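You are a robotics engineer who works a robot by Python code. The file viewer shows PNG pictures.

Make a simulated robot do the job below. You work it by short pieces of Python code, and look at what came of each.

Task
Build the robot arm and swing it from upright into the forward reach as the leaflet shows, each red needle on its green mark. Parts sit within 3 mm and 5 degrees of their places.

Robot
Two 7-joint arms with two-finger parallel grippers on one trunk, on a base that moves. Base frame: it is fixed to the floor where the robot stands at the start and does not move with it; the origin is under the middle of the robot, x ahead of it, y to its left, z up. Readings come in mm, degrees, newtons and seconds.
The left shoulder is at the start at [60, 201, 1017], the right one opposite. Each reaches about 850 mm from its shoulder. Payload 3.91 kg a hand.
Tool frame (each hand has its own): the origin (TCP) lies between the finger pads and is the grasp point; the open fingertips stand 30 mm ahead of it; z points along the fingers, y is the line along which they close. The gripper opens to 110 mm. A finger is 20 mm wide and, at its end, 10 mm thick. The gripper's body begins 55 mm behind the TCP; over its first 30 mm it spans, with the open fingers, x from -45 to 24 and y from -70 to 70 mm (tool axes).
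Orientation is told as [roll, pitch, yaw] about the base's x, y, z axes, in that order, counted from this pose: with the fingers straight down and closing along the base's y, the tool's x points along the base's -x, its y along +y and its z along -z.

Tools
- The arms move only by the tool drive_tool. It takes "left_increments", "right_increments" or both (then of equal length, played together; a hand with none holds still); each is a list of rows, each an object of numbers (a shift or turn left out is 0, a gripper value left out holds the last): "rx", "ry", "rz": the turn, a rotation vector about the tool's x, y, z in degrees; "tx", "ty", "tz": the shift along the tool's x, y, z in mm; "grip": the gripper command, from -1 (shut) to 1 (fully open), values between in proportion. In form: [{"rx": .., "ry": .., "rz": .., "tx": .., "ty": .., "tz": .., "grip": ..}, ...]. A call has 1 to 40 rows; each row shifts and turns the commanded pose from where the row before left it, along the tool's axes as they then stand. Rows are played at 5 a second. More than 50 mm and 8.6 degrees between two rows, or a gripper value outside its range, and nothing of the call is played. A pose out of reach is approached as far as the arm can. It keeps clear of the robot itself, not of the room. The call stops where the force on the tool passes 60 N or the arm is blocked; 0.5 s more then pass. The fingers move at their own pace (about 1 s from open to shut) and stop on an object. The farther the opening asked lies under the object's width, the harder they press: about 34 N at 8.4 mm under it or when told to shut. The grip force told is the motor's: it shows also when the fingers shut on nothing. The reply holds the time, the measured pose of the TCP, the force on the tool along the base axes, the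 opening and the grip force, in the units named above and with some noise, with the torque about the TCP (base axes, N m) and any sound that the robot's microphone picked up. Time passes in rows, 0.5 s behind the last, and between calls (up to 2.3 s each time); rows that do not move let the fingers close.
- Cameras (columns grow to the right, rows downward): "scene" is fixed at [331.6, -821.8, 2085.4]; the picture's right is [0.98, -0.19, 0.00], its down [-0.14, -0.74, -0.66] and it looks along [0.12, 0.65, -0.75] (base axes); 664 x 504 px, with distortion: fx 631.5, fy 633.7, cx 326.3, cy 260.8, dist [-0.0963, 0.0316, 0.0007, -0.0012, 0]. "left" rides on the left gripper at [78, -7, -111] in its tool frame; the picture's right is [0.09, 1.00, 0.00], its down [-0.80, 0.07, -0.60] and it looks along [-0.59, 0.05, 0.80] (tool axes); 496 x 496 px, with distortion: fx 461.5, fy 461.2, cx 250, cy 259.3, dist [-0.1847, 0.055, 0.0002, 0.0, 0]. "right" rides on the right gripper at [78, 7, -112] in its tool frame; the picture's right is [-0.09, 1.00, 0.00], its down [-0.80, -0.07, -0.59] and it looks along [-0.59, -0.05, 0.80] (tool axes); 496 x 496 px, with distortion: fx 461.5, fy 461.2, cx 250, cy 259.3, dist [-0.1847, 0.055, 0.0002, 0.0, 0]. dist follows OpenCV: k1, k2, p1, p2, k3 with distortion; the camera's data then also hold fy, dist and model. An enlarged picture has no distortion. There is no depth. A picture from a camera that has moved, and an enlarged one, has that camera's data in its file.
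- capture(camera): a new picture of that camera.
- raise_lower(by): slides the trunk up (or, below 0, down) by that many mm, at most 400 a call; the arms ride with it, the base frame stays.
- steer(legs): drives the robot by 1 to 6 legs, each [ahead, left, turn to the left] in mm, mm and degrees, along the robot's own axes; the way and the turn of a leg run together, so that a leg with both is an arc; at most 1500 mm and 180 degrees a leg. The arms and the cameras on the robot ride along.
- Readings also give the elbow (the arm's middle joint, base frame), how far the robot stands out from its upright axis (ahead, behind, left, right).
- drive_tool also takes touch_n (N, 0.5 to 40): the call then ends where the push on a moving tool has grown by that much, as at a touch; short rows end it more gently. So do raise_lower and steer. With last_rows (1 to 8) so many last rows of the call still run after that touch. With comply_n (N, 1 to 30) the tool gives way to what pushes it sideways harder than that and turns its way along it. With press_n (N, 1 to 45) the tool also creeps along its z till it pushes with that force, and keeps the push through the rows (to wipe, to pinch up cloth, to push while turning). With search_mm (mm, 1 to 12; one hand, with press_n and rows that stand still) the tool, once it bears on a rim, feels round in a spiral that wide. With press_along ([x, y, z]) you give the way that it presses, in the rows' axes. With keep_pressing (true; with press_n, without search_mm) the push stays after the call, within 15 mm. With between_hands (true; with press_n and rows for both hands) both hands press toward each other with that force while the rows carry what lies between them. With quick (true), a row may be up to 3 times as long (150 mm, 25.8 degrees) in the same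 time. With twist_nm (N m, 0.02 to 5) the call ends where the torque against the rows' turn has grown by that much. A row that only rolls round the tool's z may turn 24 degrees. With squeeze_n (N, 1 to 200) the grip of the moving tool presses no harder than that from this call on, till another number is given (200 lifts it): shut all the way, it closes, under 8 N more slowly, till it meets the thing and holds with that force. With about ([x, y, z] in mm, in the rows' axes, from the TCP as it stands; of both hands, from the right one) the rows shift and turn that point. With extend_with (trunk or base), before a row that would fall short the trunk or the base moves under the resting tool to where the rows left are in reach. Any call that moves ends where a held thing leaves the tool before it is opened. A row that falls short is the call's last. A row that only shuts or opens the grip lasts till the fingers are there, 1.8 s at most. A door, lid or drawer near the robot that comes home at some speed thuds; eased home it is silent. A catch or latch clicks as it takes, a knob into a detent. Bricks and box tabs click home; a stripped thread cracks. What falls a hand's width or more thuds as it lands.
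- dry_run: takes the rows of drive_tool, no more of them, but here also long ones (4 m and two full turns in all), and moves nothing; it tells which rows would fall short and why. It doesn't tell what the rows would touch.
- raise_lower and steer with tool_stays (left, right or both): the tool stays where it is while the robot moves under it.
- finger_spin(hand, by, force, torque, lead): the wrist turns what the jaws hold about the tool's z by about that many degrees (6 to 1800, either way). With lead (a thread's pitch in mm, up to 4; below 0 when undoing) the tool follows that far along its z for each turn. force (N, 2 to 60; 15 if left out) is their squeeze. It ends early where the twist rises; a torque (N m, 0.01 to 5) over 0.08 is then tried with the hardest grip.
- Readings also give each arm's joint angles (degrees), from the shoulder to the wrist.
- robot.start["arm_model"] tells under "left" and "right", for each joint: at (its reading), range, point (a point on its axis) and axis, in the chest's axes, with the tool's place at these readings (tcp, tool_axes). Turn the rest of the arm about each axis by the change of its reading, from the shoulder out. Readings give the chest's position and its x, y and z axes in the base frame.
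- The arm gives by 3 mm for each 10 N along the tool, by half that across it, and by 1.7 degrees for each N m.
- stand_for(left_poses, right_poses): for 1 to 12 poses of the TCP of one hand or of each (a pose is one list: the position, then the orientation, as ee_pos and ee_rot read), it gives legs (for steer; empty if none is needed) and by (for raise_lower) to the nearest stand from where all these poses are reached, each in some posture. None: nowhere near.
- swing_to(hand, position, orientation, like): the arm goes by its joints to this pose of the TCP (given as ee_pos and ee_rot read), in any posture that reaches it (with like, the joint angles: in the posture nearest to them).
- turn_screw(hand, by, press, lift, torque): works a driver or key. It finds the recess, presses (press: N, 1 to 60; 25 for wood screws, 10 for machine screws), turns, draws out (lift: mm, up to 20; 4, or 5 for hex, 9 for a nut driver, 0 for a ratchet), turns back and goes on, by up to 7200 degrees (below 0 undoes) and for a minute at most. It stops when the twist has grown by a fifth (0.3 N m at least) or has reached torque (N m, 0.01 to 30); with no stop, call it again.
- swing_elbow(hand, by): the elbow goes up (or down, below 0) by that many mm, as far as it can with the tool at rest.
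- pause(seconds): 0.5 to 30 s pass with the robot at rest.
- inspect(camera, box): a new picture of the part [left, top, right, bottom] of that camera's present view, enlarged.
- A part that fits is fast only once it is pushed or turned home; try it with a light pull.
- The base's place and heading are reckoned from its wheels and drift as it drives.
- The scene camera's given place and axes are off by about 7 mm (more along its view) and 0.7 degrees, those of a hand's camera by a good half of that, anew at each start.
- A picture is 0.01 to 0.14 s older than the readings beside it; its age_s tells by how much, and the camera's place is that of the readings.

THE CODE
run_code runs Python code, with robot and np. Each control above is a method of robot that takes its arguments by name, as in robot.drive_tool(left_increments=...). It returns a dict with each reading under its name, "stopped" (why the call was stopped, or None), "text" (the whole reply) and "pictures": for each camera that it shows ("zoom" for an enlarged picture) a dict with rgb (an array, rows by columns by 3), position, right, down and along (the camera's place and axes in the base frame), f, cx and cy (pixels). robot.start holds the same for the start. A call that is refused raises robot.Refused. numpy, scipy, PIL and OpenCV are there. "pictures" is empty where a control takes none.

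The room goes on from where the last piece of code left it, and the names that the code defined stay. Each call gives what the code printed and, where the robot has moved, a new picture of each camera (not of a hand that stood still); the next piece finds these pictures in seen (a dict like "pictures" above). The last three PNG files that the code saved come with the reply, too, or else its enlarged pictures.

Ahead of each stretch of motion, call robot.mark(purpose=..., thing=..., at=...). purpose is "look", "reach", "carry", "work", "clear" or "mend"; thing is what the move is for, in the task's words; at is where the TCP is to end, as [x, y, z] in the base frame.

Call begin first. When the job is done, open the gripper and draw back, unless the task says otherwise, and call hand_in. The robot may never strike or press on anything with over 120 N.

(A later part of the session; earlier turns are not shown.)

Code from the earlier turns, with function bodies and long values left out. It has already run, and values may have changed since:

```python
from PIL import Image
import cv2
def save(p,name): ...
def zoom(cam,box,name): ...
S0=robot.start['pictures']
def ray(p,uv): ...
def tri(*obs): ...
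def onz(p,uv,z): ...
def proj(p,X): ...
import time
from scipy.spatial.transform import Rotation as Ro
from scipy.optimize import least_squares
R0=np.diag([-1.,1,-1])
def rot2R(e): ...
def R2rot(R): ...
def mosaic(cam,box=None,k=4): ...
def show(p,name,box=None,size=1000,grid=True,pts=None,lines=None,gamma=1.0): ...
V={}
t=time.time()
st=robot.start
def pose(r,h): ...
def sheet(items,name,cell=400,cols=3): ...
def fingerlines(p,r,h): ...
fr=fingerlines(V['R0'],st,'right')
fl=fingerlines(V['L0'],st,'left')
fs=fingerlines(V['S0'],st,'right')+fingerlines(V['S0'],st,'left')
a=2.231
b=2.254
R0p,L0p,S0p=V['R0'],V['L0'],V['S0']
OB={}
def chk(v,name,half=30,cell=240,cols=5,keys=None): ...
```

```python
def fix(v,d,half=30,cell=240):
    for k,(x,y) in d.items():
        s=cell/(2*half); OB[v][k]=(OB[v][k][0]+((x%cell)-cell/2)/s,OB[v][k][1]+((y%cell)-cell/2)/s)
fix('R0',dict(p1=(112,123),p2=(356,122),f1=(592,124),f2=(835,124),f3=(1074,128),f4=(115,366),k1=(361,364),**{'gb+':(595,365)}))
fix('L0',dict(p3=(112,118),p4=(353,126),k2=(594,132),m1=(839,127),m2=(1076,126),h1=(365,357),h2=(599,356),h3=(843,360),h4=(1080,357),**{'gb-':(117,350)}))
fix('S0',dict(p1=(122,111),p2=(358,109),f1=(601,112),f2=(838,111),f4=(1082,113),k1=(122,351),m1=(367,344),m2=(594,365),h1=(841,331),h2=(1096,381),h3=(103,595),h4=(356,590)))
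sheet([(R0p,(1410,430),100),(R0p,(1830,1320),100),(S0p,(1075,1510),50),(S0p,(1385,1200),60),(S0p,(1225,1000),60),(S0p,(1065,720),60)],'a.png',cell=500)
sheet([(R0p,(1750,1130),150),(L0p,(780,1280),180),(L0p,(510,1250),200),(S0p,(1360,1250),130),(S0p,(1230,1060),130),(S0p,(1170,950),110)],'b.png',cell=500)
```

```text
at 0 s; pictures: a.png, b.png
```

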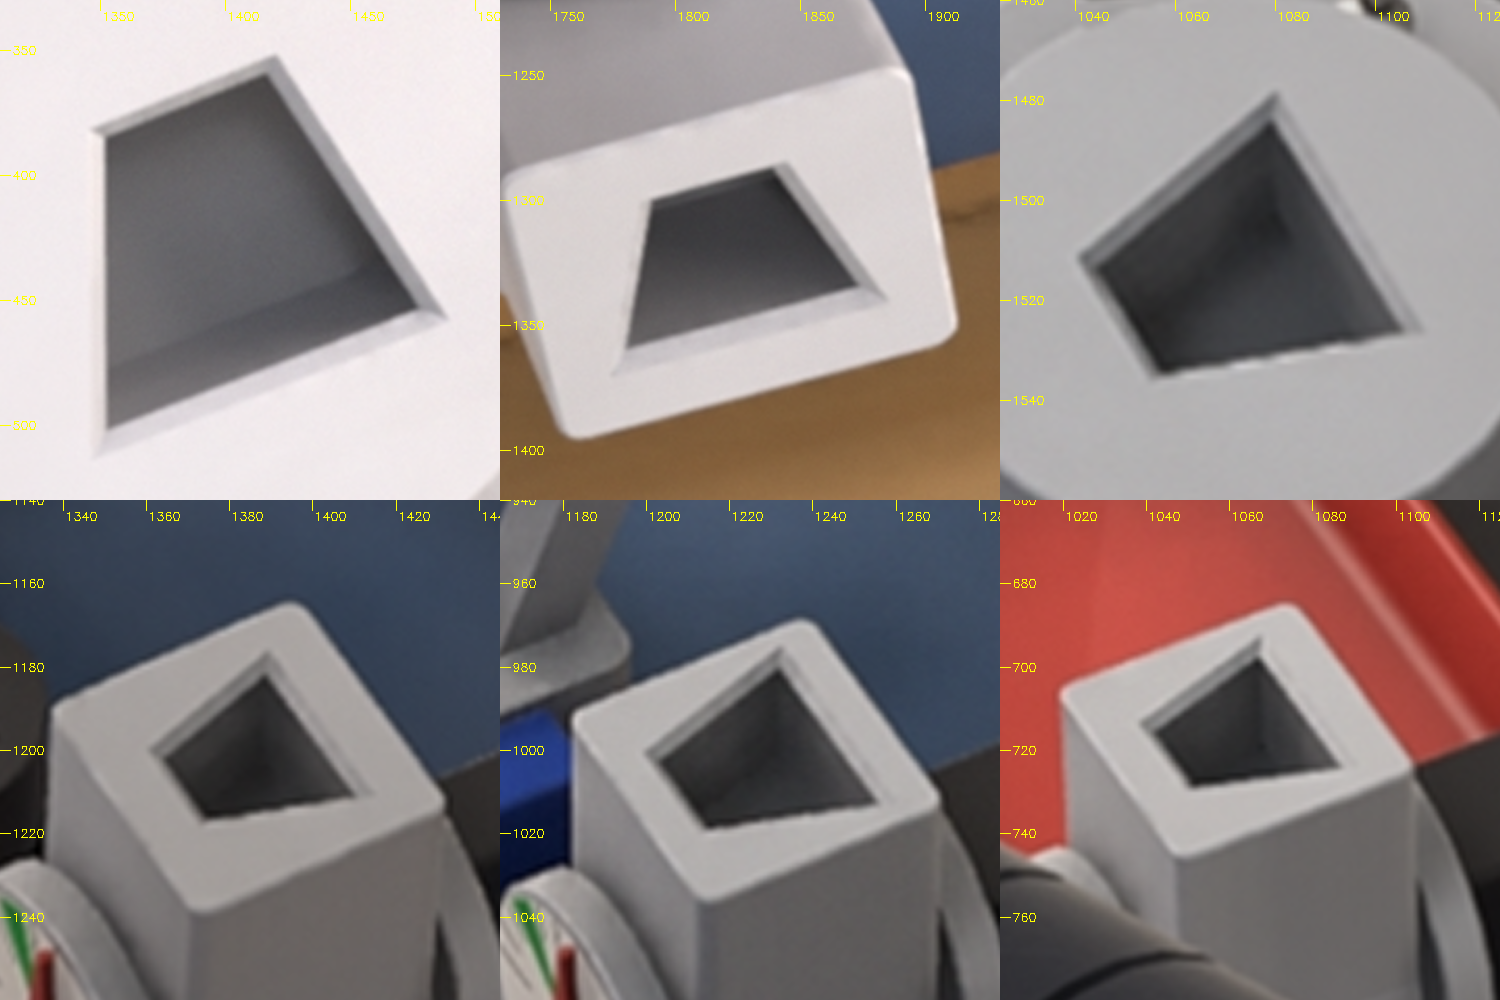

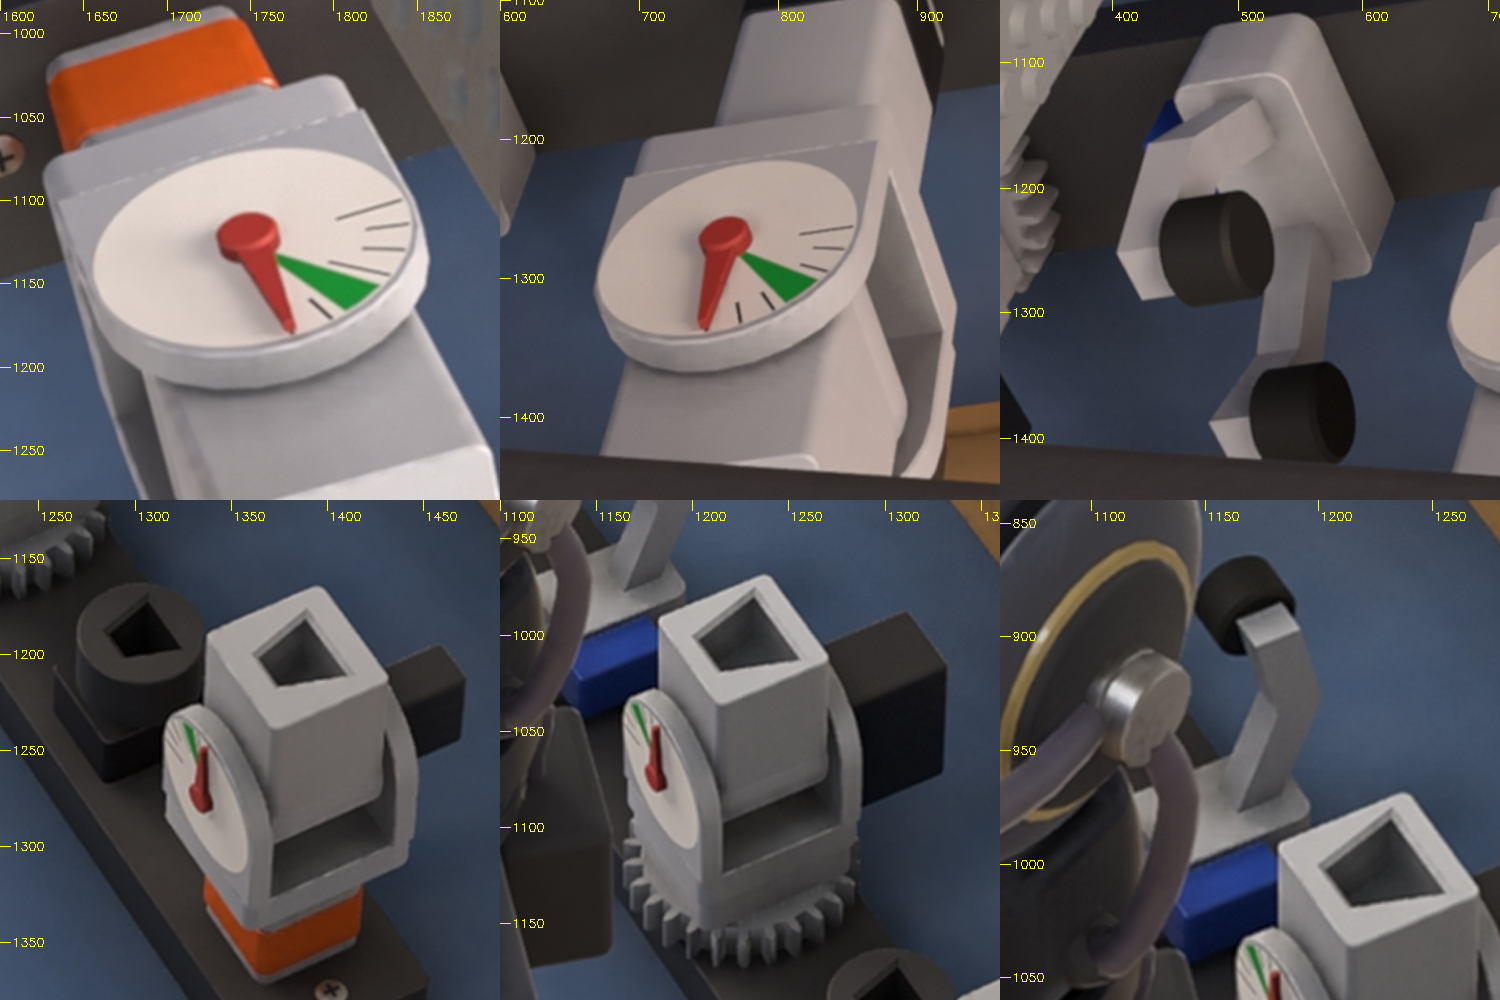

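```python
def sp(c,half,cell,x,y): s=cell/(2*half); return (c[0]-half+(x%cell)/s,c[1]-half+(y%cell)/s)
def addobs(v,c,half,cell,d):
    OB.setdefault(v,{})
    for k,(x,y) in d.items(): OB[v][k]=sp(c,half,cell,x,y)
addobs('R0',(1410,430),100,500,dict(Bs1=(91,128),Bs2=(275,53),Bs3=(450,321),Bs4=(92,460)))
addobs('R0',(1830,1320),100,500,dict(Fs1=(641,201),Fs2=(787,160),Fs3=(889,301),Fs4=(610,377)))
addobs('S0',(1075,1510),50,500,dict(Bs1=(1150,382),Bs2=(1074,257),Bs3=(1278,88),Bs4=(1426,334)))
addobs('S0',(1385,1200),60,500,dict(Fs1=(198,826),Fs2=(148,749),Fs3=(269,649),Fs4=(375,795)))
addobs('S0',(1225,1000),60,500,dict(Ts1=(702,832),Ts2=(642,751),Ts3=(782,643),Ts4=(898,802)))
addobs('S0',(1065,720),60,500,dict(Us1=(1188,790),Us2=(1138,722),Us3=(1261,634),Us4=(1357,766)))
addobs('R0',(1750,1130),150,500,dict(Fhub=(248,232)))
addobs('L0',(780,1280),180,500,dict(Uhub=(724,234)))
addobs('S0',(1360,1250),130,500,dict(Fhub=(197,797)))
addobs('S0',(1230,1060),130,500,dict(Thub=(652,775)))
addobs('S0',(1360,1250),130,500,dict(Ws1=(123,659),Ws2=(103,631),Ws3=(149,592),Ws4=(187,647)))
OB['R0'].update({'g+-':(457,883),'g--':(523,1081),'g++':(1856,763),'g-+':(1821,977)})
OB['L0'].update({'g+-':(411,759),'g--':(441,968),'g++':(1771,878),'g-+':(1705,1074)})
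OB['S0'].update({'R:s+':(1048,1341),'R:s-':(1080.5,1335.5),'R:tip':(1064,1456),'L:s+':(630,522.5),'L:s-':(657,518.5),'L:tip':(660.5,649.5)})
RD={'R0':st,'L0':st,'S0':st}
PR={}  # name:(prior, sigma)
def par(n,v,s=100): PR[n]=(v,s)
for c,(sp_,sa,sr) in dict(scene=(8,15,0.8),left=(4,8,0.45),right=(4,8,0.45)).items():
    for i,s in enumerate([sp_,sp_,sa,sr,sr,sr]): par(f'{c}{i}',0,s)
    par(c+'f',0,0.3)
for n,v,s in [('x0',455,100),('y0',10,100),('th',17,20),('pw',42,50),('pu',0,5),('pv0',-40,50),('pv1',320,100),('pz',790,50),('fa',25,20),('fz',795,50),('ku',145,50),('kth',0,3),('kv0',0,50),('kv1',300,100),('kz',800,50),
   ('gw',10,0.5),('gd',0,1),('gz',30,0.7),('gbx',24,20),('gby',25,30),('gbz',-60,30),('sx',5,10),('sy',22,10),('sz',-40,20),('ty',8.5,1),('tz',28.5,1)]: par(n,v,s)
for q,v,z in [('B',0,815),('F',20,895),('T',150,885),('U',280,940),('W',85,840)]:
    par(q+'z',z,3 if q=='W' else 30);par(q+'a',8,5);par(q+'n',5,5);par(q+'w',10,5)
    if q!='B': par(q+'v',v);par(q+'u',0,0.4);par(q+'yaw',0,1.0)
par('hubu',-22,5);par('hubz',-32,5)
def Rz(a): return Ro.from_euler('z',a,degrees=True).as_matrix()
def T2B(P,q): return Rz(P['th'])@np.array(q,float)+np.array([P['x0'],P['y0'],0])
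def K2B(P,q): return T2B(P,np.array([P['ku'],0,0])+Rz(P['kth'])@np.array(q,float))
def partpt(P,q,loc,v):
    if q=='B': return T2B(P,np.array(loc)+[0,0,P['Bz']])
    return K2B(P,Rz(P[q+'yaw'])@np.array(loc,float)+[P[q+'u'],P[q+'v'],P[q+'z']])
def vpose(P,v,h):
    X,R=pose(RD[v],h)
    if f'{v}_0' in P and V[v]['cam']==h:
        X=X+np.array([P[f'{v}_{i}'] for i in range(3)]);R=Ro.from_rotvec([P[f'{v}_{i}'] for i in range(3,6)],degrees=True).as_matrix()@R
    return X,R
def feat(P,v,k):
    cam=V[v]['cam'];sg={'+':1,'-':-1}
    if k in('p1','p2','p3','p4'): i=int(k[1])-1; return T2B(P,[P['pu']+(-1,1,-1,1)[i]*P['pw'],P['pv0'] if i<2 else P['pv1'],P['pz']])
    if k in('f1','f2','f3','f4'): i=int(k[1])-1; return T2B(P,[(-1,1,1,-1)[i]*P['fa'],(-1,-1,1,1)[i]*P['fa'],P['fz']])
    if k in('k1','k2'): return K2B(P,[0,P['kv0'] if k=='k1' else P['kv1'],P['kz']])
    if k[0]=='g':
        X,R=vpose(P,v,cam)
        if k[1]=='b': return X+R@np.array([P['gbx'],sg[k[2]]*P['gby'],P['gbz']])
        return X+R@np.array([sg[k[1]]*P['gw'],sg[k[2]]*(RD[v][cam+'_grip_width']/2+P['gd']),P['gz']])
    if k[1]==':':
        h=dict(R='right',L='left')[k[0]];X,R=pose(RD[v],h);w=RD[v][h+'_grip_width']/2
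        return X+R@np.array([0,-w-P['ty'],P['tz']] if k[2]=='t' else [sg[k[3]]*P['sx'],-w-P['sy'],P['sz']])
    if k[0] in 'BFTUW' and k[1]=='s':
        q=k[0];i=int(k[2])-1
        return partpt(P,q,[(-1,-1,1,1)[i]*P[q+'a'],(-P[q+'n'],P[q+'n'],P[q+'w'],-P[q+'w'])[i],0],v)
    if k[1:]=='hub': return partpt(P,k[0],[P['hubu'],0,P['hubz']],v)
    return np.array([P[k+'_x'],P[k+'_y'],P[k+'_z']])
def corr(P,p,cam=None):
    cam=cam or p['cam'];C=np.stack([p['right'],p['down'],p['along']],1)
    U_,_,Vt=np.linalg.svd(C);C=U_@Vt
    q=dict(p);q['position']=p['position']+C@np.array([P[f'{cam}{i}'] for i in range(3)])
    C=C@Ro.from_rotvec([P[f'{cam}{i}'] for i in range(3,6)],degrees=True).as_matrix()
    q['right'],q['down'],q['along']=C.T;q['f']=p['f']*(1+P[cam+'f']/100)
    if 'fy' in p: q['fy']=p['fy']*(1+P[cam+'f']/100)
    return q
def cv_(P,v):
    q=corr(P,V[v]);cam=V[v]['cam']
    if f'{v}_0' in P:
        X0,Ra=pose(RD[v],cam);X1,Rb=vpose(P,v,cam);D=Rb@Ra.T
        q['position']=X1+D@(q['position']-X0)
        for a in('right','down','along'): q[a]=D@q[a]
    return q
def pj(p,X):
    d=np.atleast_2d(X)-p['position'];z=d@p['along'];return np.stack([p['cx']+p['f']*(d@p['right'])/z,p['cy']+p['f']*(d@p['down'])/z],1)
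P={}
def solve(verbose=True,th=2.0):
    global P,SD
    for v in OB:
        if V[v]['cam']!='scene':
            for i in range(6): PR.setdefault(f'{v}_{i}',(0,0.15 if i<3 else 0.04))
    for n in PR: P.setdefault(n,PR[n][0])
    for v in OB:
        for k in OB[v]:
            try: feat(P,v,k)
            except KeyError:
                X,_=tri(*[(cv_(P,w),OB[w][k]) for w in OB if k in OB[w]])
                for a,x in zip('xyz',X): par(f'{k}_{a}',x,200);P[f'{k}_{a}']=x
    names=list(PR);x0=np.array([P[n] for n in names],float);pr=np.array([PR[n] for n in names],float)
    def res(x):
        Q=dict(zip(names,x));out=[(x-pr[:,0])/pr[:,1]]
        for v in OB:
            ks=list(OB[v])
            if not ks: continue
            sg=np.array([2.5 if k[0]=='g' or k[1]==':' else 1.0 for k in ks])[:,None]
            out.append(((pj(cv_(Q,v),np.array([feat(Q,v,k) for k in ks]))-np.array([OB[v][k] for k in ks]))/sg).ravel())
        return np.concatenate(out)
    s=least_squares(res,x0,method='lm',x_scale='jac');P=dict(zip(names,s.x))
    SD=dict(zip(names,np.sqrt(np.diag(np.linalg.inv(s.jac.T@s.jac)))))
    print('cost',2*s.cost,'dof',len(s.fun)-len(x0))
    for v in OB:
        for k in OB[v]:
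            e=pj(cv_(P,v),feat(P,v,k))[0]-OB[v][k]
            if np.abs(e).max()>th: print(v,k,e)
    if verbose: print('; '.join(f'{n}={P[n]:.2f}±{SD[n]:.2f}' for n in names if '_' not in n))
solve()
```

```text
cost 178.93338393703655 dof 152
L0 g-+ [ 0.07 -2.11]
S0 R:tip [3.39 1.41]
S0 L:tip [2.12 1.44]
scene0=4.28±3.76; scene1=12.26±3.93; scene2=-5.69±5.62; scene3=0.34±0.14; scene4=0.77±0.15; scene5=1.08±0.12; scenef=0.02±0.29; left0=3.26±0.45; left1=-0.84±0.70; left2=-4.57±1.39; left3=-0.73±0.20; left4=-0.19±0.14; left5=-0.49±0.08; leftf=-0.07±0.28; right0=-2.31±0.43; right1=0.57±0.68; right2=1.63±1.36; right3=-0.59±0.20; right4=0.03±0.14; right5=0.33±0.08; rightf=-0.08±0.27; x0=461.40±0.86; y0=13.99±0.46; th=16.07±0.09; pw=44.43±0.19; pu=0.22±0.23; pv0=-44.31±0.22; pv1=276.39±0.98; pz=768.13±1.82; fa=25.74±0.11; fz=772.49±1.84; ku=157.13±0.59; kth=-0.10±0.08; kv0=2.78±0.33; kv1=337.79±0.98; kz=776.24±1.74; gw=10.11±0.12; gd=2.82±0.45; gz=28.74±0.66; gbx=33.43±10.46; gby=22.94±4.23; gbz=-74.37±8.31; sx=5.46±0.45; sy=13.20±3.25; sz=-50.34±3.66; ty=7.21±0.89; tz=27.60±0.92; Bz=787.99±1.77; Ba=10.89±0.09; Bn=6.62±0.11; Bw=13.27±0.12; Fz=869.44±1.43; Fa=8.44±0.12; Fn=5.27±0.12; Fw=10.33±0.12; Fv=24.78±0.34; Fu=0.30±0.33; Fyaw=0.10±0.35; Tz=858.30±1.82; Ta=9.85±0.23; Tn=6.35±0.37; Tw=12.42±0.37; Tv=158.55±1.06; Tu=-0.01±0.40; Tyaw=-0.01±0.67; Uz=894.88±1.25; Ua=8.76±0.24; Un=5.92±0.41; Uw=11.46±0.42; Uv=315.03±0.75; Uu=0.86±0.37; Uyaw=-0.59±0.76; Wz=810.60±1.76; Wa=7.10±0.23; Wn=4.51±0.36; Ww=8.77±0.36; Wv=86.32±0.94; Wu=-1.30±0.39; Wyaw=0.25±0.81; hubu=-23.06±0.39; hubz=-34.92±0.51
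at 0 s; pictures: none, as the robot has not moved
```

```python
from scipy.spatial.transform import Slerp
last=st
def g_of(w): return float(np.clip(w/55-1,-1,1))
def dense(X0,Ra,wps,blend=40):
    pts=[np.array(X0,float)]+[np.array(w[0],float) for w in wps];Rs=[Ra]
    for w in wps: Rs.append(w[1] if w[1] is not None else Rs[-1])
    n=len(pts)-1;L=[np.linalg.norm(pts[i+1]-pts[i]) for i in range(n)]
    bl=[0]+[min(blend,L[i]*(0.5 if i>0 else 0.9),L[i+1]*(0.5 if i+1<n-1 else 0.9)) for i in range(n-1)]+[0]
    Xs=[];ts=[]
    for i in range(n):
        l=max(L[i],1e-9);a,b=bl[i]/l,1-bl[i+1]/l
        for s in np.linspace(a,b,60): Xs.append(pts[i]+(pts[i+1]-pts[i])*s);ts.append(i+s)
        if i<n-1:
            A=Xs[-1];B=pts[i+1];c=bl[i+1]/max(L[i+1],1e-9);C=B+(pts[i+2]-B)*c
            for s in np.linspace(0,1,30)[1:-1]: Xs.append((1-s)**2*A+2*s*(1-s)*B+s*s*C);ts.append(i+b+(1-b+c)*s)
    return np.array(Xs),np.clip(ts,0,n),Slerp(np.arange(n+1),Ro.from_matrix(Rs))
def plan(X0,Ra,wps,v=35,w=6,blend=40,N=None):
    Xs,ts,sl=dense(X0,Ra,wps,blend);Rr=sl(ts)
    ds=np.hypot(np.linalg.norm(np.diff(Xs,axis=0),axis=1)/v,np.degrees((Rr[:-1].inv()*Rr[1:]).magnitude())/w)+1e-9
    S=np.r_[0,np.cumsum(ds)]
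    if N is None: N=int(np.ceil(S[-1]))+(2 if S[-1]>1.5 else 0)
    N=max(N,1);k=np.arange(N);wt=np.minimum(np.minimum(k+1,N-k)/3,1);s=np.cumsum(wt)/wt.sum()*S[-1]
    return [(np.array([np.interp(q,S,Xs[:,j]) for j in range(3)]),sl(float(np.clip(np.interp(q,S,ts),0,ts[-1]))).as_matrix()) for q in s]
def torows(X,R,poses,grip=None):
    rows=[]
    for i,(Xn,Rn) in enumerate(poses):
        t=R.T@(Xn-X);rv=Ro.from_matrix(R.T@Rn).as_rotvec(degrees=True)
        row={k:round(float(x),4) for k,x in zip(['tx','ty','tz','rx','ry','rz'],[*t,*rv])}
        if grip is not None: row['grip']=g_of(grip[i] if np.ndim(grip) else grip)
        rows.append(row);X,R=Xn,Rn
    return rows
def rows_to(h,wps,grip=None,**kw):
    X,R=pose(last,h);return torows(X,R,plan(X,R,wps,**kw),grip)
def B2T(X): return Rz(P['th']).T@(np.array(X,float)-[P['x0'],P['y0'],0])
def rep(r,hs=('left',)):
    print('t',r['clock'],'stopped:',r['stopped'],*[f'| {k}: {r[k]}' for k in r if k not in st])
    for h in hs:
        print(h,'pos',np.array(r[h+'_ee_pos']),'T',B2T(r[h+'_ee_pos']),'rot',np.array(r[h+'_ee_rot']),'F_T',Rz(P['th']).T@np.array(r[h+'_contact_force']),'M_T',Rz(P['th']).T@np.array(r[h+'_wrist_torque']),'w',r[h+'_grip_width'],'gf',r[h+'_grasp_force'])
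def drive(left=None,right=None,**kw):
    global last
    if left is not None: kw['left_increments']=left
    if right is not None: kw['right_increments']=right
    last=robot.drive_tool(**kw);rep(last,[h for h,x in(('left',left),('right',right)) if x is not None]);return last
def mark(p,t,X): robot.mark(purpose=p,thing=t,at=[round(float(x),1) for x in X])
RD0=lambda: rot2R([0,0,P['th']])
XT=partpt(P,'T',[0,0,0],None);print(XT)
Rpark=rot2R([0,-35,60]);Xpark=np.array([P['x0'],P['y0'],1130])-260*np.array([np.cos(np.radians(60)),np.sin(np.radians(60)),0])
print(Rpark,Xpark)
rl=rows_to('left',[(XT+[0,0,75],RD0())],grip=52,N=15);rr=rows_to('right',[(Xpark,Rpark)],N=15)
print(robot.dry_run(left_increments=rl,right_increments=rr)['text'])
for q in [[0,0,1170],[157,25,870],[157,86,820]]:
    print(robot.dry_run(left_increments=rows_to('left',[(T2B(P,q),RD0())],N=15),right_increments=rr)['text'])
```

```text
[568.76 209.91 858.3 ]
[[-0.41 -0.87  0.29]
 [-0.71  0.5   0.5 ]
 [-0.57 -0.   -0.82]] [ 331.4  -211.18 1130.  ]
every row is in reach
every row is in reach
every row is in reach
every row is in reach
at 0 s; pictures: scene
```

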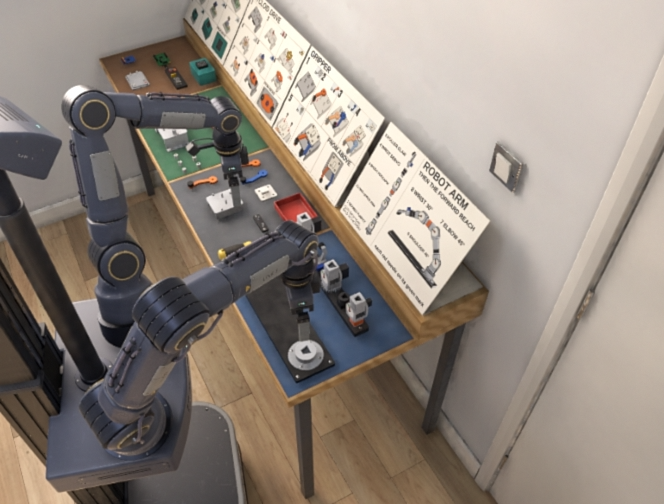

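```python
AM=st['arm_model']
def fk(h,q,r=None):
    r=r or last;m=AM[h];R=np.eye(3);t=np.zeros(3);pts=[]
    for i in range(7):
        p=np.array(m['point'][i]);a=np.array(m['axis'][i]);a=a/np.linalg.norm(a);pts.append(R@p+t)
        Ri=Ro.from_rotvec(a*(q[i]-m['at'][i]),degrees=True).as_matrix();t=t+R@(p-Ri@p);R=R@Ri
    C=np.array(r['chest axes']).T;c=np.array(r['chest position'])
    return C@(R@np.array(m['tcp'])+t)+c,C@R@np.array(m['tool_axes']).T,np.array(pts)@C.T+c
def ik(h,X,R,q0,r=None):
    rg=np.array(AM[h]['range'])
    def f(q):
        x,Rr,_=fk(h,q,r);return np.r_[x-X,5*Ro.from_matrix(Rr@R.T).as_rotvec(degrees=True),0.05*(q-q0)]
    s=least_squares(f,np.clip(q0,rg[:,0]+1,rg[:,1]-1),bounds=(rg[:,0],rg[:,1]));return s.x,np.linalg.norm(s.fun[:6])
def follow(h,poses,q0=None,every=3):
    q=np.array(last[h+'_joint angles'] if q0 is None else q0,float)
    for i,(X,R) in enumerate(poses):
        q,e=ik(h,X,R,q)
        if i%every==0 or i==len(poses)-1: p=fk(h,q)[2];print(i,np.round(q),round(e,1),'elbow',np.round(p[3]),'wrist',np.round(p[5]))
    return q
X,R=pose(last,'right');q=follow('right',plan(X,R,[(Xpark,Rpark)]),every=50)
def Rsw(phi,al=0): return Rz(P['th'])@Ro.from_euler('x',-phi,degrees=True).as_matrix()@rot2R([0,-90+al,0])
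def av(phi): return np.array([0,np.sin(np.radians(phi)),np.cos(np.radians(phi))])
H1=np.array([0,0,837.]);H2=H1+120*av(45);H3=H2+95*av(90)
for al in (0,25):
    print('al',al)
    wps=[(T2B(P,H+d*av(ph)+[u,0,0]),Rsw(ph,al)) for H,d,ph,u in [(H1,70,0,-70),(H1,70,0,-18),(H1,70,45,-18),(H1,70,45,-65),(H2,50,45,-65),(H2,50,45,-18),(H2,50,90,-18),(H2,50,90,-65),(H3,50,90,-65),(H3,50,90,-18),(H3,50,120,-18),(H3,50,120,-90)]]
    qq=q;Xa,Ra=Xpark,Rpark
    for w in wps: qq=follow('right',plan(Xa,Ra,[w])[1:],qq,every=50) if True else None;Xa,Ra=w
    print(robot.dry_run(right_increments=torows(X,R,[(Xpark,Rpark)]+wps))['text'])
```

```text
0 [-26.  30.   6.  90. -21.  71.  39.] 0.0 elbow [ 213. -231. 1317.] wrist [ 439.  -38. 1222.]
15 [-14. -17. -12. 111.   7.  69. -62.] 0.0 elbow [ -38. -335. 1311.] wrist [ 273. -313. 1298.]
al 0
0 [-15. -19. -12. 116.   9.  61. -62.] 0.0 elbow [ -45. -337. 1308.] wrist [ 263. -303. 1276.]
15 [-129.  -84. -132.  146.  -30.  -75.  -82.] 77.7 elbow [ 271. -459.  960.] wrist [ 219. -154.  920.]
0 [-129.  -84. -126.  139.  -26.  -67.  -82.] 85.3 elbow [ 271. -459.  960.] wrist [ 261. -149.  921.]
0 [-129.  -84. -126.  139.  -26.  -66.  -88.] 90.5 elbow [ 271. -459.  960.] wrist [ 261. -150.  919.]
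8 [-129.  -84. -129.  139.  -28.  -63. -126.] 127.7 elbow [ 271. -459.  960.] wrist [ 257. -151.  911.]
0 [-129.  -84. -134.  144.  -32.  -70. -126.] 120.8 elbow [ 271. -459.  960.] wrist [ 222. -155.  910.]
0 [-129.  -84. -129.  146.  -28.  -68. -129.] 137.5 elbow [ 271. -459.  960.] wrist [ 222. -152.  928.]
3 [-129.  -84. -119.  148.  -19.  -64. -135.] 174.5 elbow [ 271. -459.  960.] wrist [ 221. -151.  959.]
0 [-129.  -84. -116.  143.  -17.  -59. -135.] 181.2 elbow [ 271. -459.  960.] wrist [ 252. -147.  959.]
0 [-129.  -84. -117.  143.  -17.  -58. -140.] 182.7 elbow [ 271. -459.  960.] wrist [ 252. -147.  956.]
8 [-129.  -84. -124.  141.  -26.  -57. -172.] 194.9 elbow [ 271. -459.  960.] wrist [ 252. -149.  930.]
0 [-129.  -84. -128.  146.  -29.  -63. -172.] 188.3 elbow [ 271. -459.  960.] wrist [ 222. -152.  930.]
0 [-129.  -84. -128.  146.  -29.  -60. -172.] 214.8 elbow [ 271. -459.  960.] wrist [ 222. -152.  931.]
3 [-129.  -84. -127.  146.  -29.  -56. -172.] 268.4 elbow [ 271. -459.  960.] wrist [ 223. -152.  933.]
0 [-129.  -84. -124.  142.  -26.  -51. -172.] 275.1 elbow [ 271. -459.  960.] wrist [ 249. -149.  933.]
0 [-129.  -84. -126.  141.  -31.  -51. -172.] 275.5 elbow [ 271. -459.  960.] wrist [ 250. -150.  923.]
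6 [-129.  -84. -135.  133.  -54.  -47. -172.] 288.4 elbow [ 271. -459.  960.] wrist [ 272. -159.  875.]
0 [-129.  -84. -138.  135.  -55.  -50. -172.] 285.8 elbow [ 271. -459.  960.] wrist [ 259. -160.  873.]
3 [-129.  -84. -143.  139.  -58.  -54. -172.] 283.0 elbow [ 271. -459.  960.] wrist [ 231. -163.  869.]
right hand would fall short: row 2, 3, 4, 5, 6, 7, 8, 9, 10, 11, 12, 13 (row 2: joint 4 at its end (1 is at the shoulder); short by 122.0 mm and 27.0 degrees; the last pose is in reach with the trunk moved by -250.0 mm; with extend_with the robot looks for a place from which the rows are in reach)
al 25
0 [-14. -18. -11. 116.   8.  61. -60.] 0.0 elbow [ -42. -336. 1310.] wrist [ 266. -298. 1276.]
13 [-30.  46.  10. 142.  32. -71. -25.] 0.0 elbow [ 271. -170. 1279.] wrist [216. -57. 994.]
0 [-27.  46.   8. 133.  30. -63. -29.] 0.0 elbow [ 277. -178. 1275.] wrist [266. -42. 994.]
0 [-31.  48.   7. 132.  34. -65. -34.] 0.0 elbow [ 275. -159. 1274.] wrist [262. -28. 991.]
8 [-51.  63.   2. 120.  59. -77. -67.] 0.0 elbow [ 251.  -37. 1243.] wrist [235.  64. 948.]
0 [-54.  63.   5. 127.  63. -82. -62.] 0.0 elbow [ 236.  -26. 1246.] wrist [190.  51. 948.]
0 [-56.  59.   7. 124.  68. -81. -68.] 0.0 elbow [ 221.  -34. 1262.] wrist [183.  74. 971.]
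3 [-60.  55.  12. 117.  76. -81. -80.] 0.0 elbow [ 198.  -45. 1283.] wrist [ 170.  119. 1019.]
0 [-56.  56.   9. 111.  72. -77. -84.] 0.0 elbow [ 215.  -47. 1274.] wrist [ 215.  132. 1019.]
0 [-58.  58.   8. 110.  73. -79. -88.] 0.0 elbow [ 213.  -34. 1267.] wrist [ 213.  139. 1008.]
8 [ -66.   74.   -1.  102.   74.  -91. -114.] 0.0 elbow [ 191.   45. 1207.] wrist [204. 170. 922.]
0 [ -70.   73.    2.  108.   79.  -95. -110.] 0.0 elbow [ 171.   49. 1214.] wrist [159. 157. 922.]
0 [ -72.   75.    4.  102.   81.  -96. -114.] 0.0 elbow [ 163.   59. 1206.] wrist [150. 188. 922.]
3 [ -75.   80.    6.   89.   83.  -97. -122.] 0.0 elbow [ 146.   80. 1184.] wrist [133. 249. 922.]
0 [ -72.   81.    3.   83.   79.  -93. -126.] 0.0 elbow [ 166.   79. 1174.] wrist [178. 262. 922.]
0 [ -72.   83.    2.   83.   79.  -94. -129.] 0.0 elbow [ 162.   84. 1167.] wrist [178. 260. 910.]
6 [ -75.   90.   -5.   82.   75.  -97. -145.] 0.0 elbow [ 147.  105. 1130.] wrist [183. 244. 854.]
0 [ -77.   89.   -3.   85.   77.  -99. -143.] 0.0 elbow [ 137.  106. 1135.] wrist [160. 238. 854.]
3 [ -81.   88.    1.   90.   81. -104. -140.] 0.0 elbow [ 115.  107. 1143.] wrist [114. 224. 854.]
right hand would fall short: row 9, 10, 12, 13 (row 9: the arm would meet the other arm; short by 13.0 mm and 0.0 degrees; the last pose is in reach with the trunk moved by -450.0 mm; with extend_with the robot looks for a place from which the rows are in reach)
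at 0 s; pictures: scene
```

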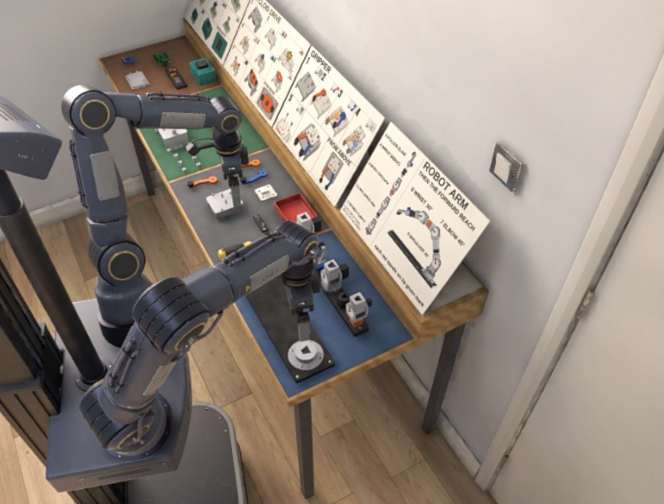

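```python
Xpark=np.array([P['x0'],P['y0'],1120])-275*np.array([np.cos(np.radians(60)),np.sin(np.radians(60)),0])
XT=partpt(P,'T',[0,0,0],None)
mark('reach','geared turret',XT+[0,0,5])
rl=rows_to('left',[(XT+[-15,10,125],RD0()),(XT+[0,0,75],RD0())],grip=52,N=15);rr=rows_to('right',[(Xpark,Rpark)],N=15)
r=drive(rl,rr);print(r['text'])
def view(v,cam,box=None,k=4):
    r=robot.capture(camera=cam);V[v]=mosaic(cam,box,k);RD[v]=r if 'left_ee_pos' in r else last;OB.setdefault(v,{});return V[v]
r=robot.capture(camera='left');print(r.keys(),r['text'])
```

```text
t 4.2 stopped: None | left joints allow a turn about the tool's z of: [220.0, -190.0] | right joints allow a turn about the tool's z of: [300.0, -180.0]
left pos [567.6 209.6 933.4] T [156.19 158.58 933.4 ] rot [ 0.1  0.1 15.8] F_T [-0.19  0.78 -0.3 ] M_T [-0.01  0.03  0.  ] w 51.8 gf 0.0
right pos [ 322.  -224.5 1119.8] T [-199.97 -190.58 1119.8 ] rot [  0.  -34.6  60.1] F_T [ 0.52 -0.36 -0.2 ] M_T [ 0.02 -0.01  0.  ] w 109.8 gf 0.0
clock: 4.2
left_ee_pos: [567.6, 209.6, 933.4]
left_ee_rot: [0.1, 0.1, 15.8]
left_contact_force: [-0.4, 0.7, -0.3]
left_wrist_torque: [-0.02, 0.03, 0.0]
left_grip_width: 51.8
left_grasp_force: 0.0
left_joint angles: [-2.1, 41.9, 3.1, 73.5, -23.8, 68.1, 30.0]
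left_elbow: [286.4, 279.2, 1256.2]
right_ee_pos: [322.0, -224.5, 1119.8]
right_ee_rot: [0.0, -34.6, 60.1]
right_contact_force: [0.6, -0.2, -0.2]
right_wrist_torque: [0.02, 0.0, 0.0]
right_grip_width: 109.8
right_grasp_force: 0.0
right_joint angles: [-11.2, -19.2, -12.4, 112.6, 7.2, 69.8, -65.7]
right_elbow: [-48.2, -329.2, 1306.3]
left joints allow a turn about the tool's z of: [220.0, -190.0]
right joints allow a turn about the tool's z of: [300.0, -180.0]
trunk travel left (down, up): [-461.0, 129.0]
robot x, y, heading: [1.6, 1.4, 0.2]
stands out: [616.0, 287.0, 347.0, 396.0]
chest position: [1.8, -0.6, 1016.4]
chest axes: [[1.0, 0.0, -0.0014], [0.0, 1.0, 0.0002], [0.0014, -0.0002, 1.0]]
dict_keys(['stopped', 'text', 'taken', 'pictures']) taken
at 4 s; pictures: scene, right, left
```

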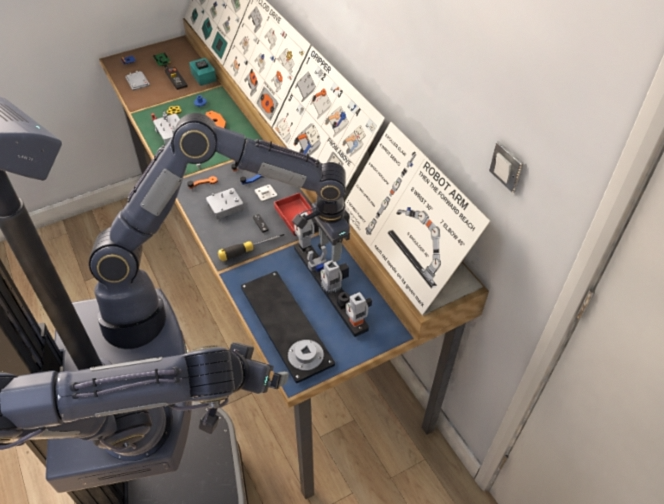

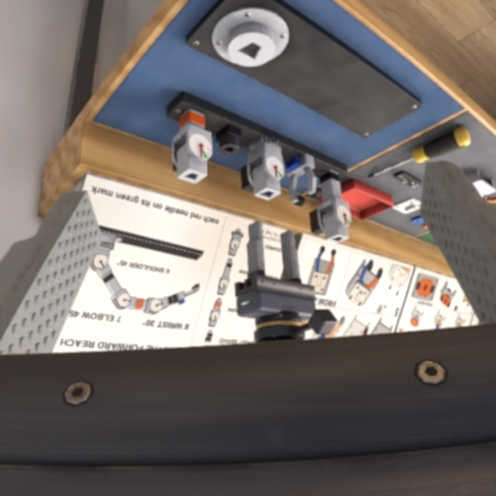

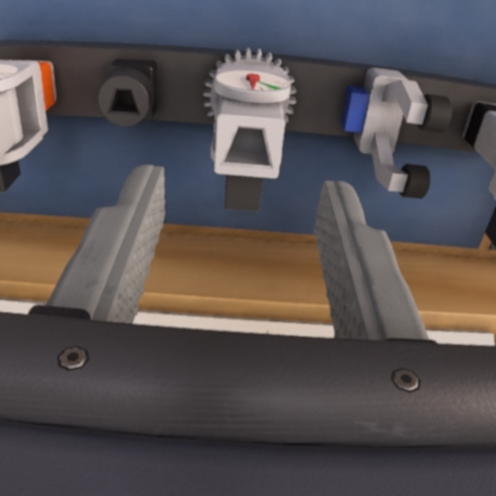

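```python
MOUNT={}
for h,v in (('left','L0'),('right','R0')):
    X,R=pose(st,h);p=V[v];MOUNT[h]=(R.T@(p['position']-X),R.T@np.stack([p['right'],p['down'],p['along']],1));print(MOUNT[h][0],Ro.from_matrix(MOUNT[h][1]).as_rotvec(degrees=True))
view('L1','left');view('R1','right',[130,0,496,300],k=5);view('S1','scene',[230,195,390,390],k=6)
for h,v in (('left','L1'),('right','R1')):
    X,R=pose(last,h);p=V[v];print(R.T@(p['position']-X),Ro.from_matrix(R.T@np.stack([p['right'],p['down'],p['along']],1)).as_rotvec(degrees=True))
def predict(v,keys):
    for k in keys: OB[v][k]=tuple(pj(cv_(P,v),feat(P,v,k))[0])
predict('R1',['p1','p2','p3','p4','f1','f2','f3','f4','k1','k2','m1','m2','Bs1','Bs2','Bs3','Bs4','Fs1','Fs2','Fs3','Fs4','Ts1','Ts2','Ts3','Ts4','Us1','Us2','Us3','Us4','Fhub','Thub','Uhub'])
chk('R1','a.png',half=25,cell=200,cols=7)
predict('L1',['Ts1','Ts2','Ts3','Ts4','Thub','Ws1','Ws2','Ws3','Ws4','g+-','g--','g++','g-+'])
chk('L1','b.png',half=40)
predict('S1',['p1','p3','p4','f3','k2','Uhub','L:s+','L:s-','L:tip'])
chk('S1','c.png')
```

```text
[  77.59   -6.5  -109.96] [-29.47 -27.03  81.86]
[  80.      7.29 -110.29] [-27.45 -30.18  91.5 ]
[  78.87   -7.89 -111.38] [-29.35 -27.11  81.75]
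[  79.01    6.61 -110.75] [-27.7  -30.18  91.67]
R1 [('p1', (639.1, 60.7)), ('p2', (386.9, 345.9)), ('p3', (1524.8, 671.1)), ('p4', (1263.7, 821.7)), ('f1', (653.8, 189.8)), ('f2', (505.6, 346.7)), ('f3', (683.8, 447.1)), ('f4', (835.6, 307.5)), ('k1', (304.4, 711.3)), ('k2', (1110.9, 1047.2)), ('m1', (1433.9, 1026.5)), ('m2', (1521.6, 1069.8)), ('Bs1', (683.0, 338.4)), ('Bs2', (729.9, 366.6)), ('Bs3', (688.2, 440.0)), ('Bs4', (595.1, 387.2)), ('Fs1', (380.4, 1024.4)), ('Fs2', (414.6, 1035.5)), ('Fs3', (395.0, 1066.5)), ('Fs4', (328.6, 1045.7)), ('Ts1', (763.0, 1112.5)), ('Ts2', (794.5, 1123.2)), ('Ts3', (765.2, 1152.7)), ('Ts4', (703.8, 1132.7)), ('Us1', (1116.6, 1332.5)), ('Us2', (1139.1, 1339.4)), ('Us3', (1108.7, 1358.5)), ('Us4', (1065.2, 1345.6)), ('Fhub', (425.9, 887.2)), ('Thub', (800.1, 994.8)), ('Uhub', (1149.0, 1225.4))]
L1 [('Ts1', (1064.3, 635.5)), ('Ts2', (1183.3, 646.4)), ('Ts3', (1217.7, 819.2)), ('Ts4', (997.9, 800.1)), ('Thub', (1136.9, 419.4)), ('Ws1', (516.2, 453.2)), ('Ws2', (588.8, 459.7)), ('Ws3', (631.6, 574.4)), ('Ws4', (495.3, 562.5)), ('g+-', (784.8, 797.9)), ('g--', (788.7, 999.5)), ('g++', (1452.5, 857.9)), ('g-+', (1409.0, 1052.0))]
S1 [('p1', (410.1, 1087.3)), ('p3', (90.8, 540.2)), ('p4', (270.5, 468.7)), ('f3', (485.3, 883.0)), ('k2', (431.0, 284.3)), ('Uhub', (403.4, 206.0)), ('L:s+', (645.2, 284.7)), ('L:s-', (669.3, 275.3)), ('L:tip', (647.5, 399.7))]
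at 4 s; pictures: a.png, b.png, c.png
```

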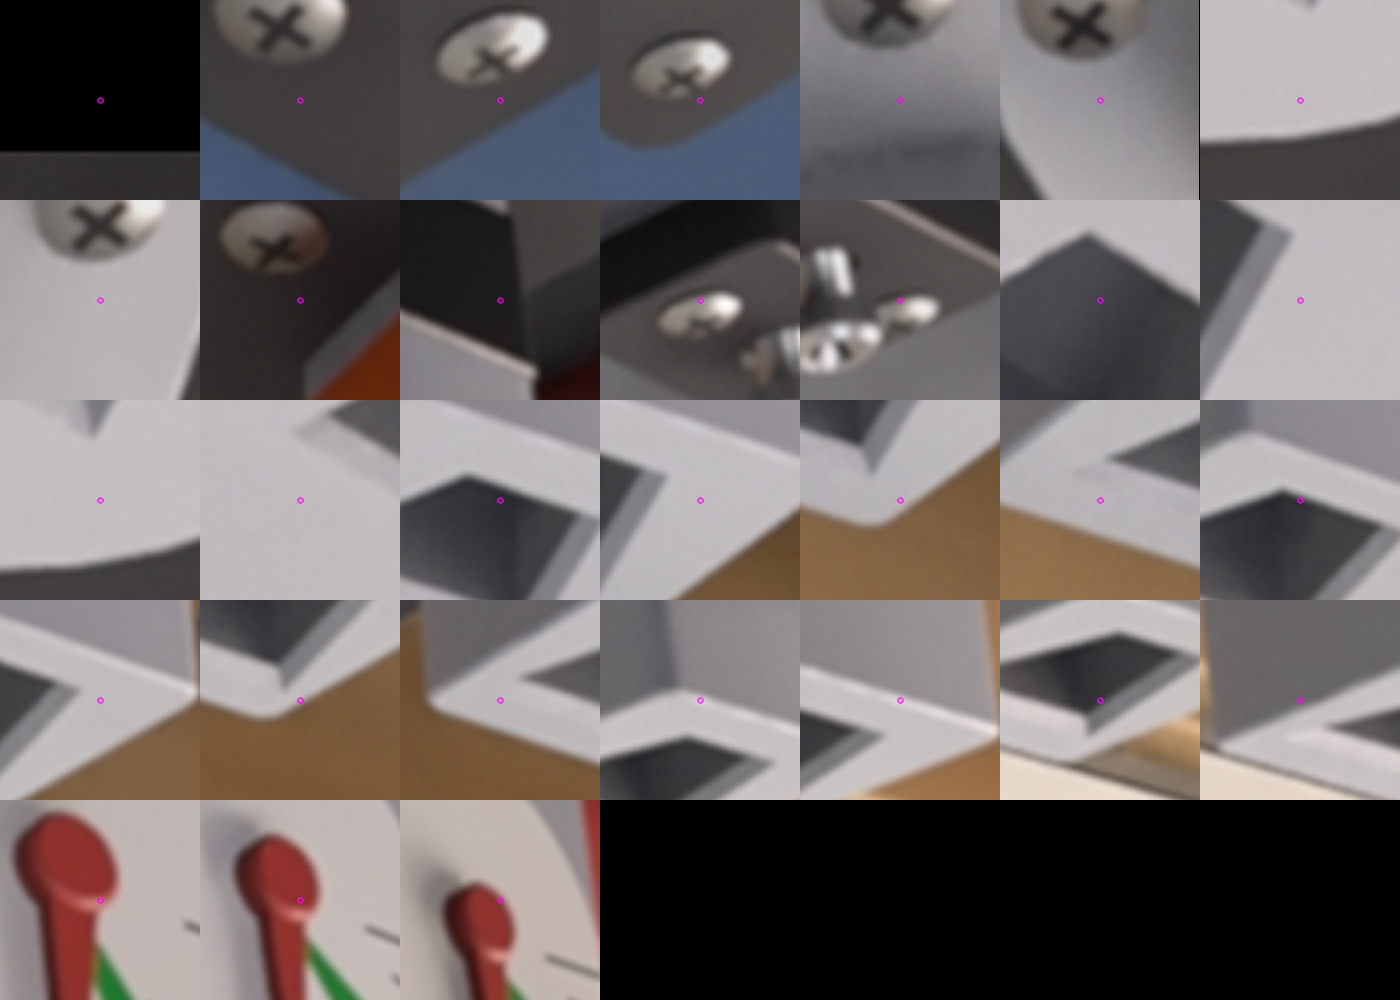

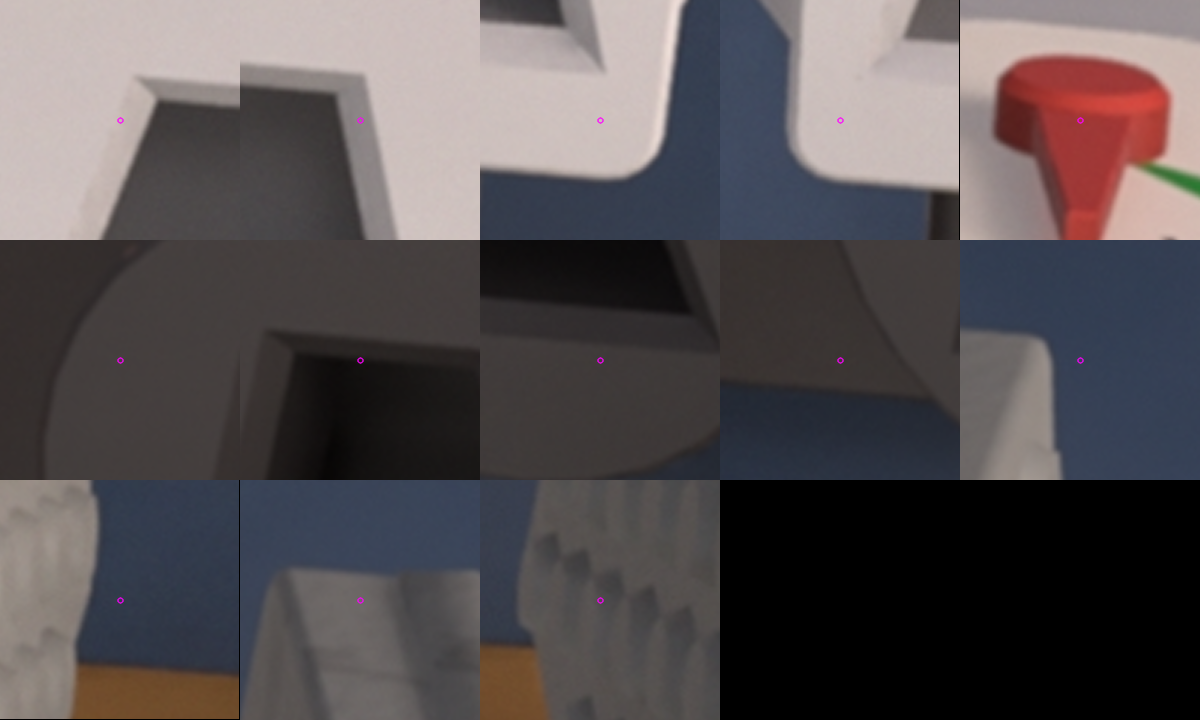

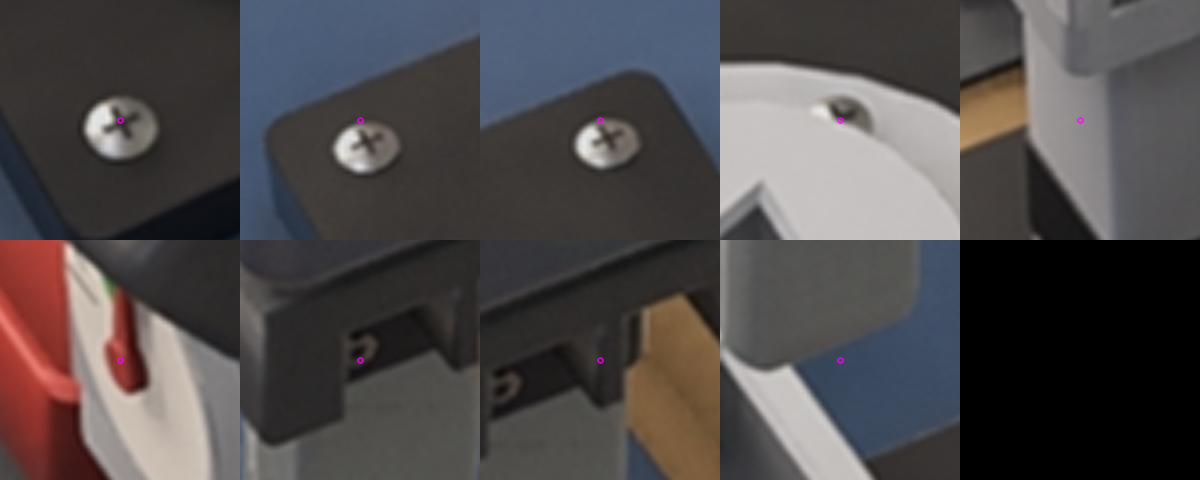

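```python
for h,v in (('left','L1'),('right','R1')):
    print(h,last['pictures'].keys())
    for p in [last['pictures'].get(h),seen.get(h),V[v],robot.capture(camera=h)['pictures'][h]]:
        if p: print(p['position'],p['along'].tolist(),p['right'].tolist())
print(robot.dry_run(left_increments=[{'tz':1}]).keys())
fix('R1',dict(p2=(281,26),p3=(492,61),p4=(680,77),f1=(887,8),f2=(1080,25),f4=(98,225),k1=(273,250),m1=(700,324),Bs1=(1087,230),Bs2=(1294,233),Bs3=(93,439),Bs4=(288,433),Fs1=(467,473),Fs2=(668,474),Fs3=(870,477),Fs4=(1068,473),Ts1=(1281,487),Ts2=(80,688),Ts3=(279,693),Us1=(686,735),Us2=(884,733),Us3=(1087,738),Us4=(1280,728),Fhub=(71,856),Thub=(282,872),Uhub=(486,916)),25,200)
def drop(v,*ks):
    for k in ks: OB[v].pop(k,None)
drop('R1','p1','f3','k2','m2','Ts4')
fix('L1',dict(Ts1=(133,75),Ts2=(364,73),Ts3=(607,73),Ts4=(850,80),Thub=(1082,79),**{'g+-':(1048,336),'g--':(100,521),'g++':(279,566),'g-+':(516,585)}),40)
drop('L1','Ws1','Ws2','Ws3','Ws4','g--','g-+')
fix('S1',dict(p1=(122,122),p3=(368,142),p4=(608,138),f3=(843,111),Uhub=(117,366),**{'L:s+':(362,349),'L:tip':(838,345)}))
drop('S1','k2','L:s-','L:s+','p1')
print(cv_(P,'S1')['position'],V['S1']['position'],V['S0']['position'])
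sheet([(V['L1'],(600,500),150,dict(gamma=0.6)),(V['L1'],(750,900),150),(V['L1'],(1450,950),150)],'a.png',cell=500)
show(V['L1'],'b.png',size=1300);show(V['S1'],'c.png',size=1200)
```

```text
left dict_keys([])
[ 494.1  180.4 1044.9] [0.5549, 0.2107, -0.8048] [-0.3564, 0.9343, -0.0012]
[ 494.1  180.4 1044.9] [0.5549, 0.2107, -0.8048] [-0.3564, 0.9343, -0.0012]
[ 494.1  180.4 1044.9] [0.5549, 0.2107, -0.8048] [-0.3564, 0.9343, -0.0012]
right dict_keys([])
[ 252.5 -332.1 1166.1] [0.5165, 0.7924, -0.3247] [-0.8265, 0.5604, 0.0529]
[ 252.5 -332.1 1166.1] [0.5165, 0.7924, -0.3247] [-0.8265, 0.5604, 0.0529]
[ 252.5 -332.1 1166.1] [0.5165, 0.7924, -0.3247] [-0.8265, 0.5604, 0.0529]
dict_keys(['stopped', 'text', 'every row is in reach', 'pictures'])
[ 333.36 -835.35 2081.59] [ 331.6 -821.8 2085.4] [ 331.6 -821.8 2085.4]
at 4 s; pictures: scene, a.png, b.png, c.png
```

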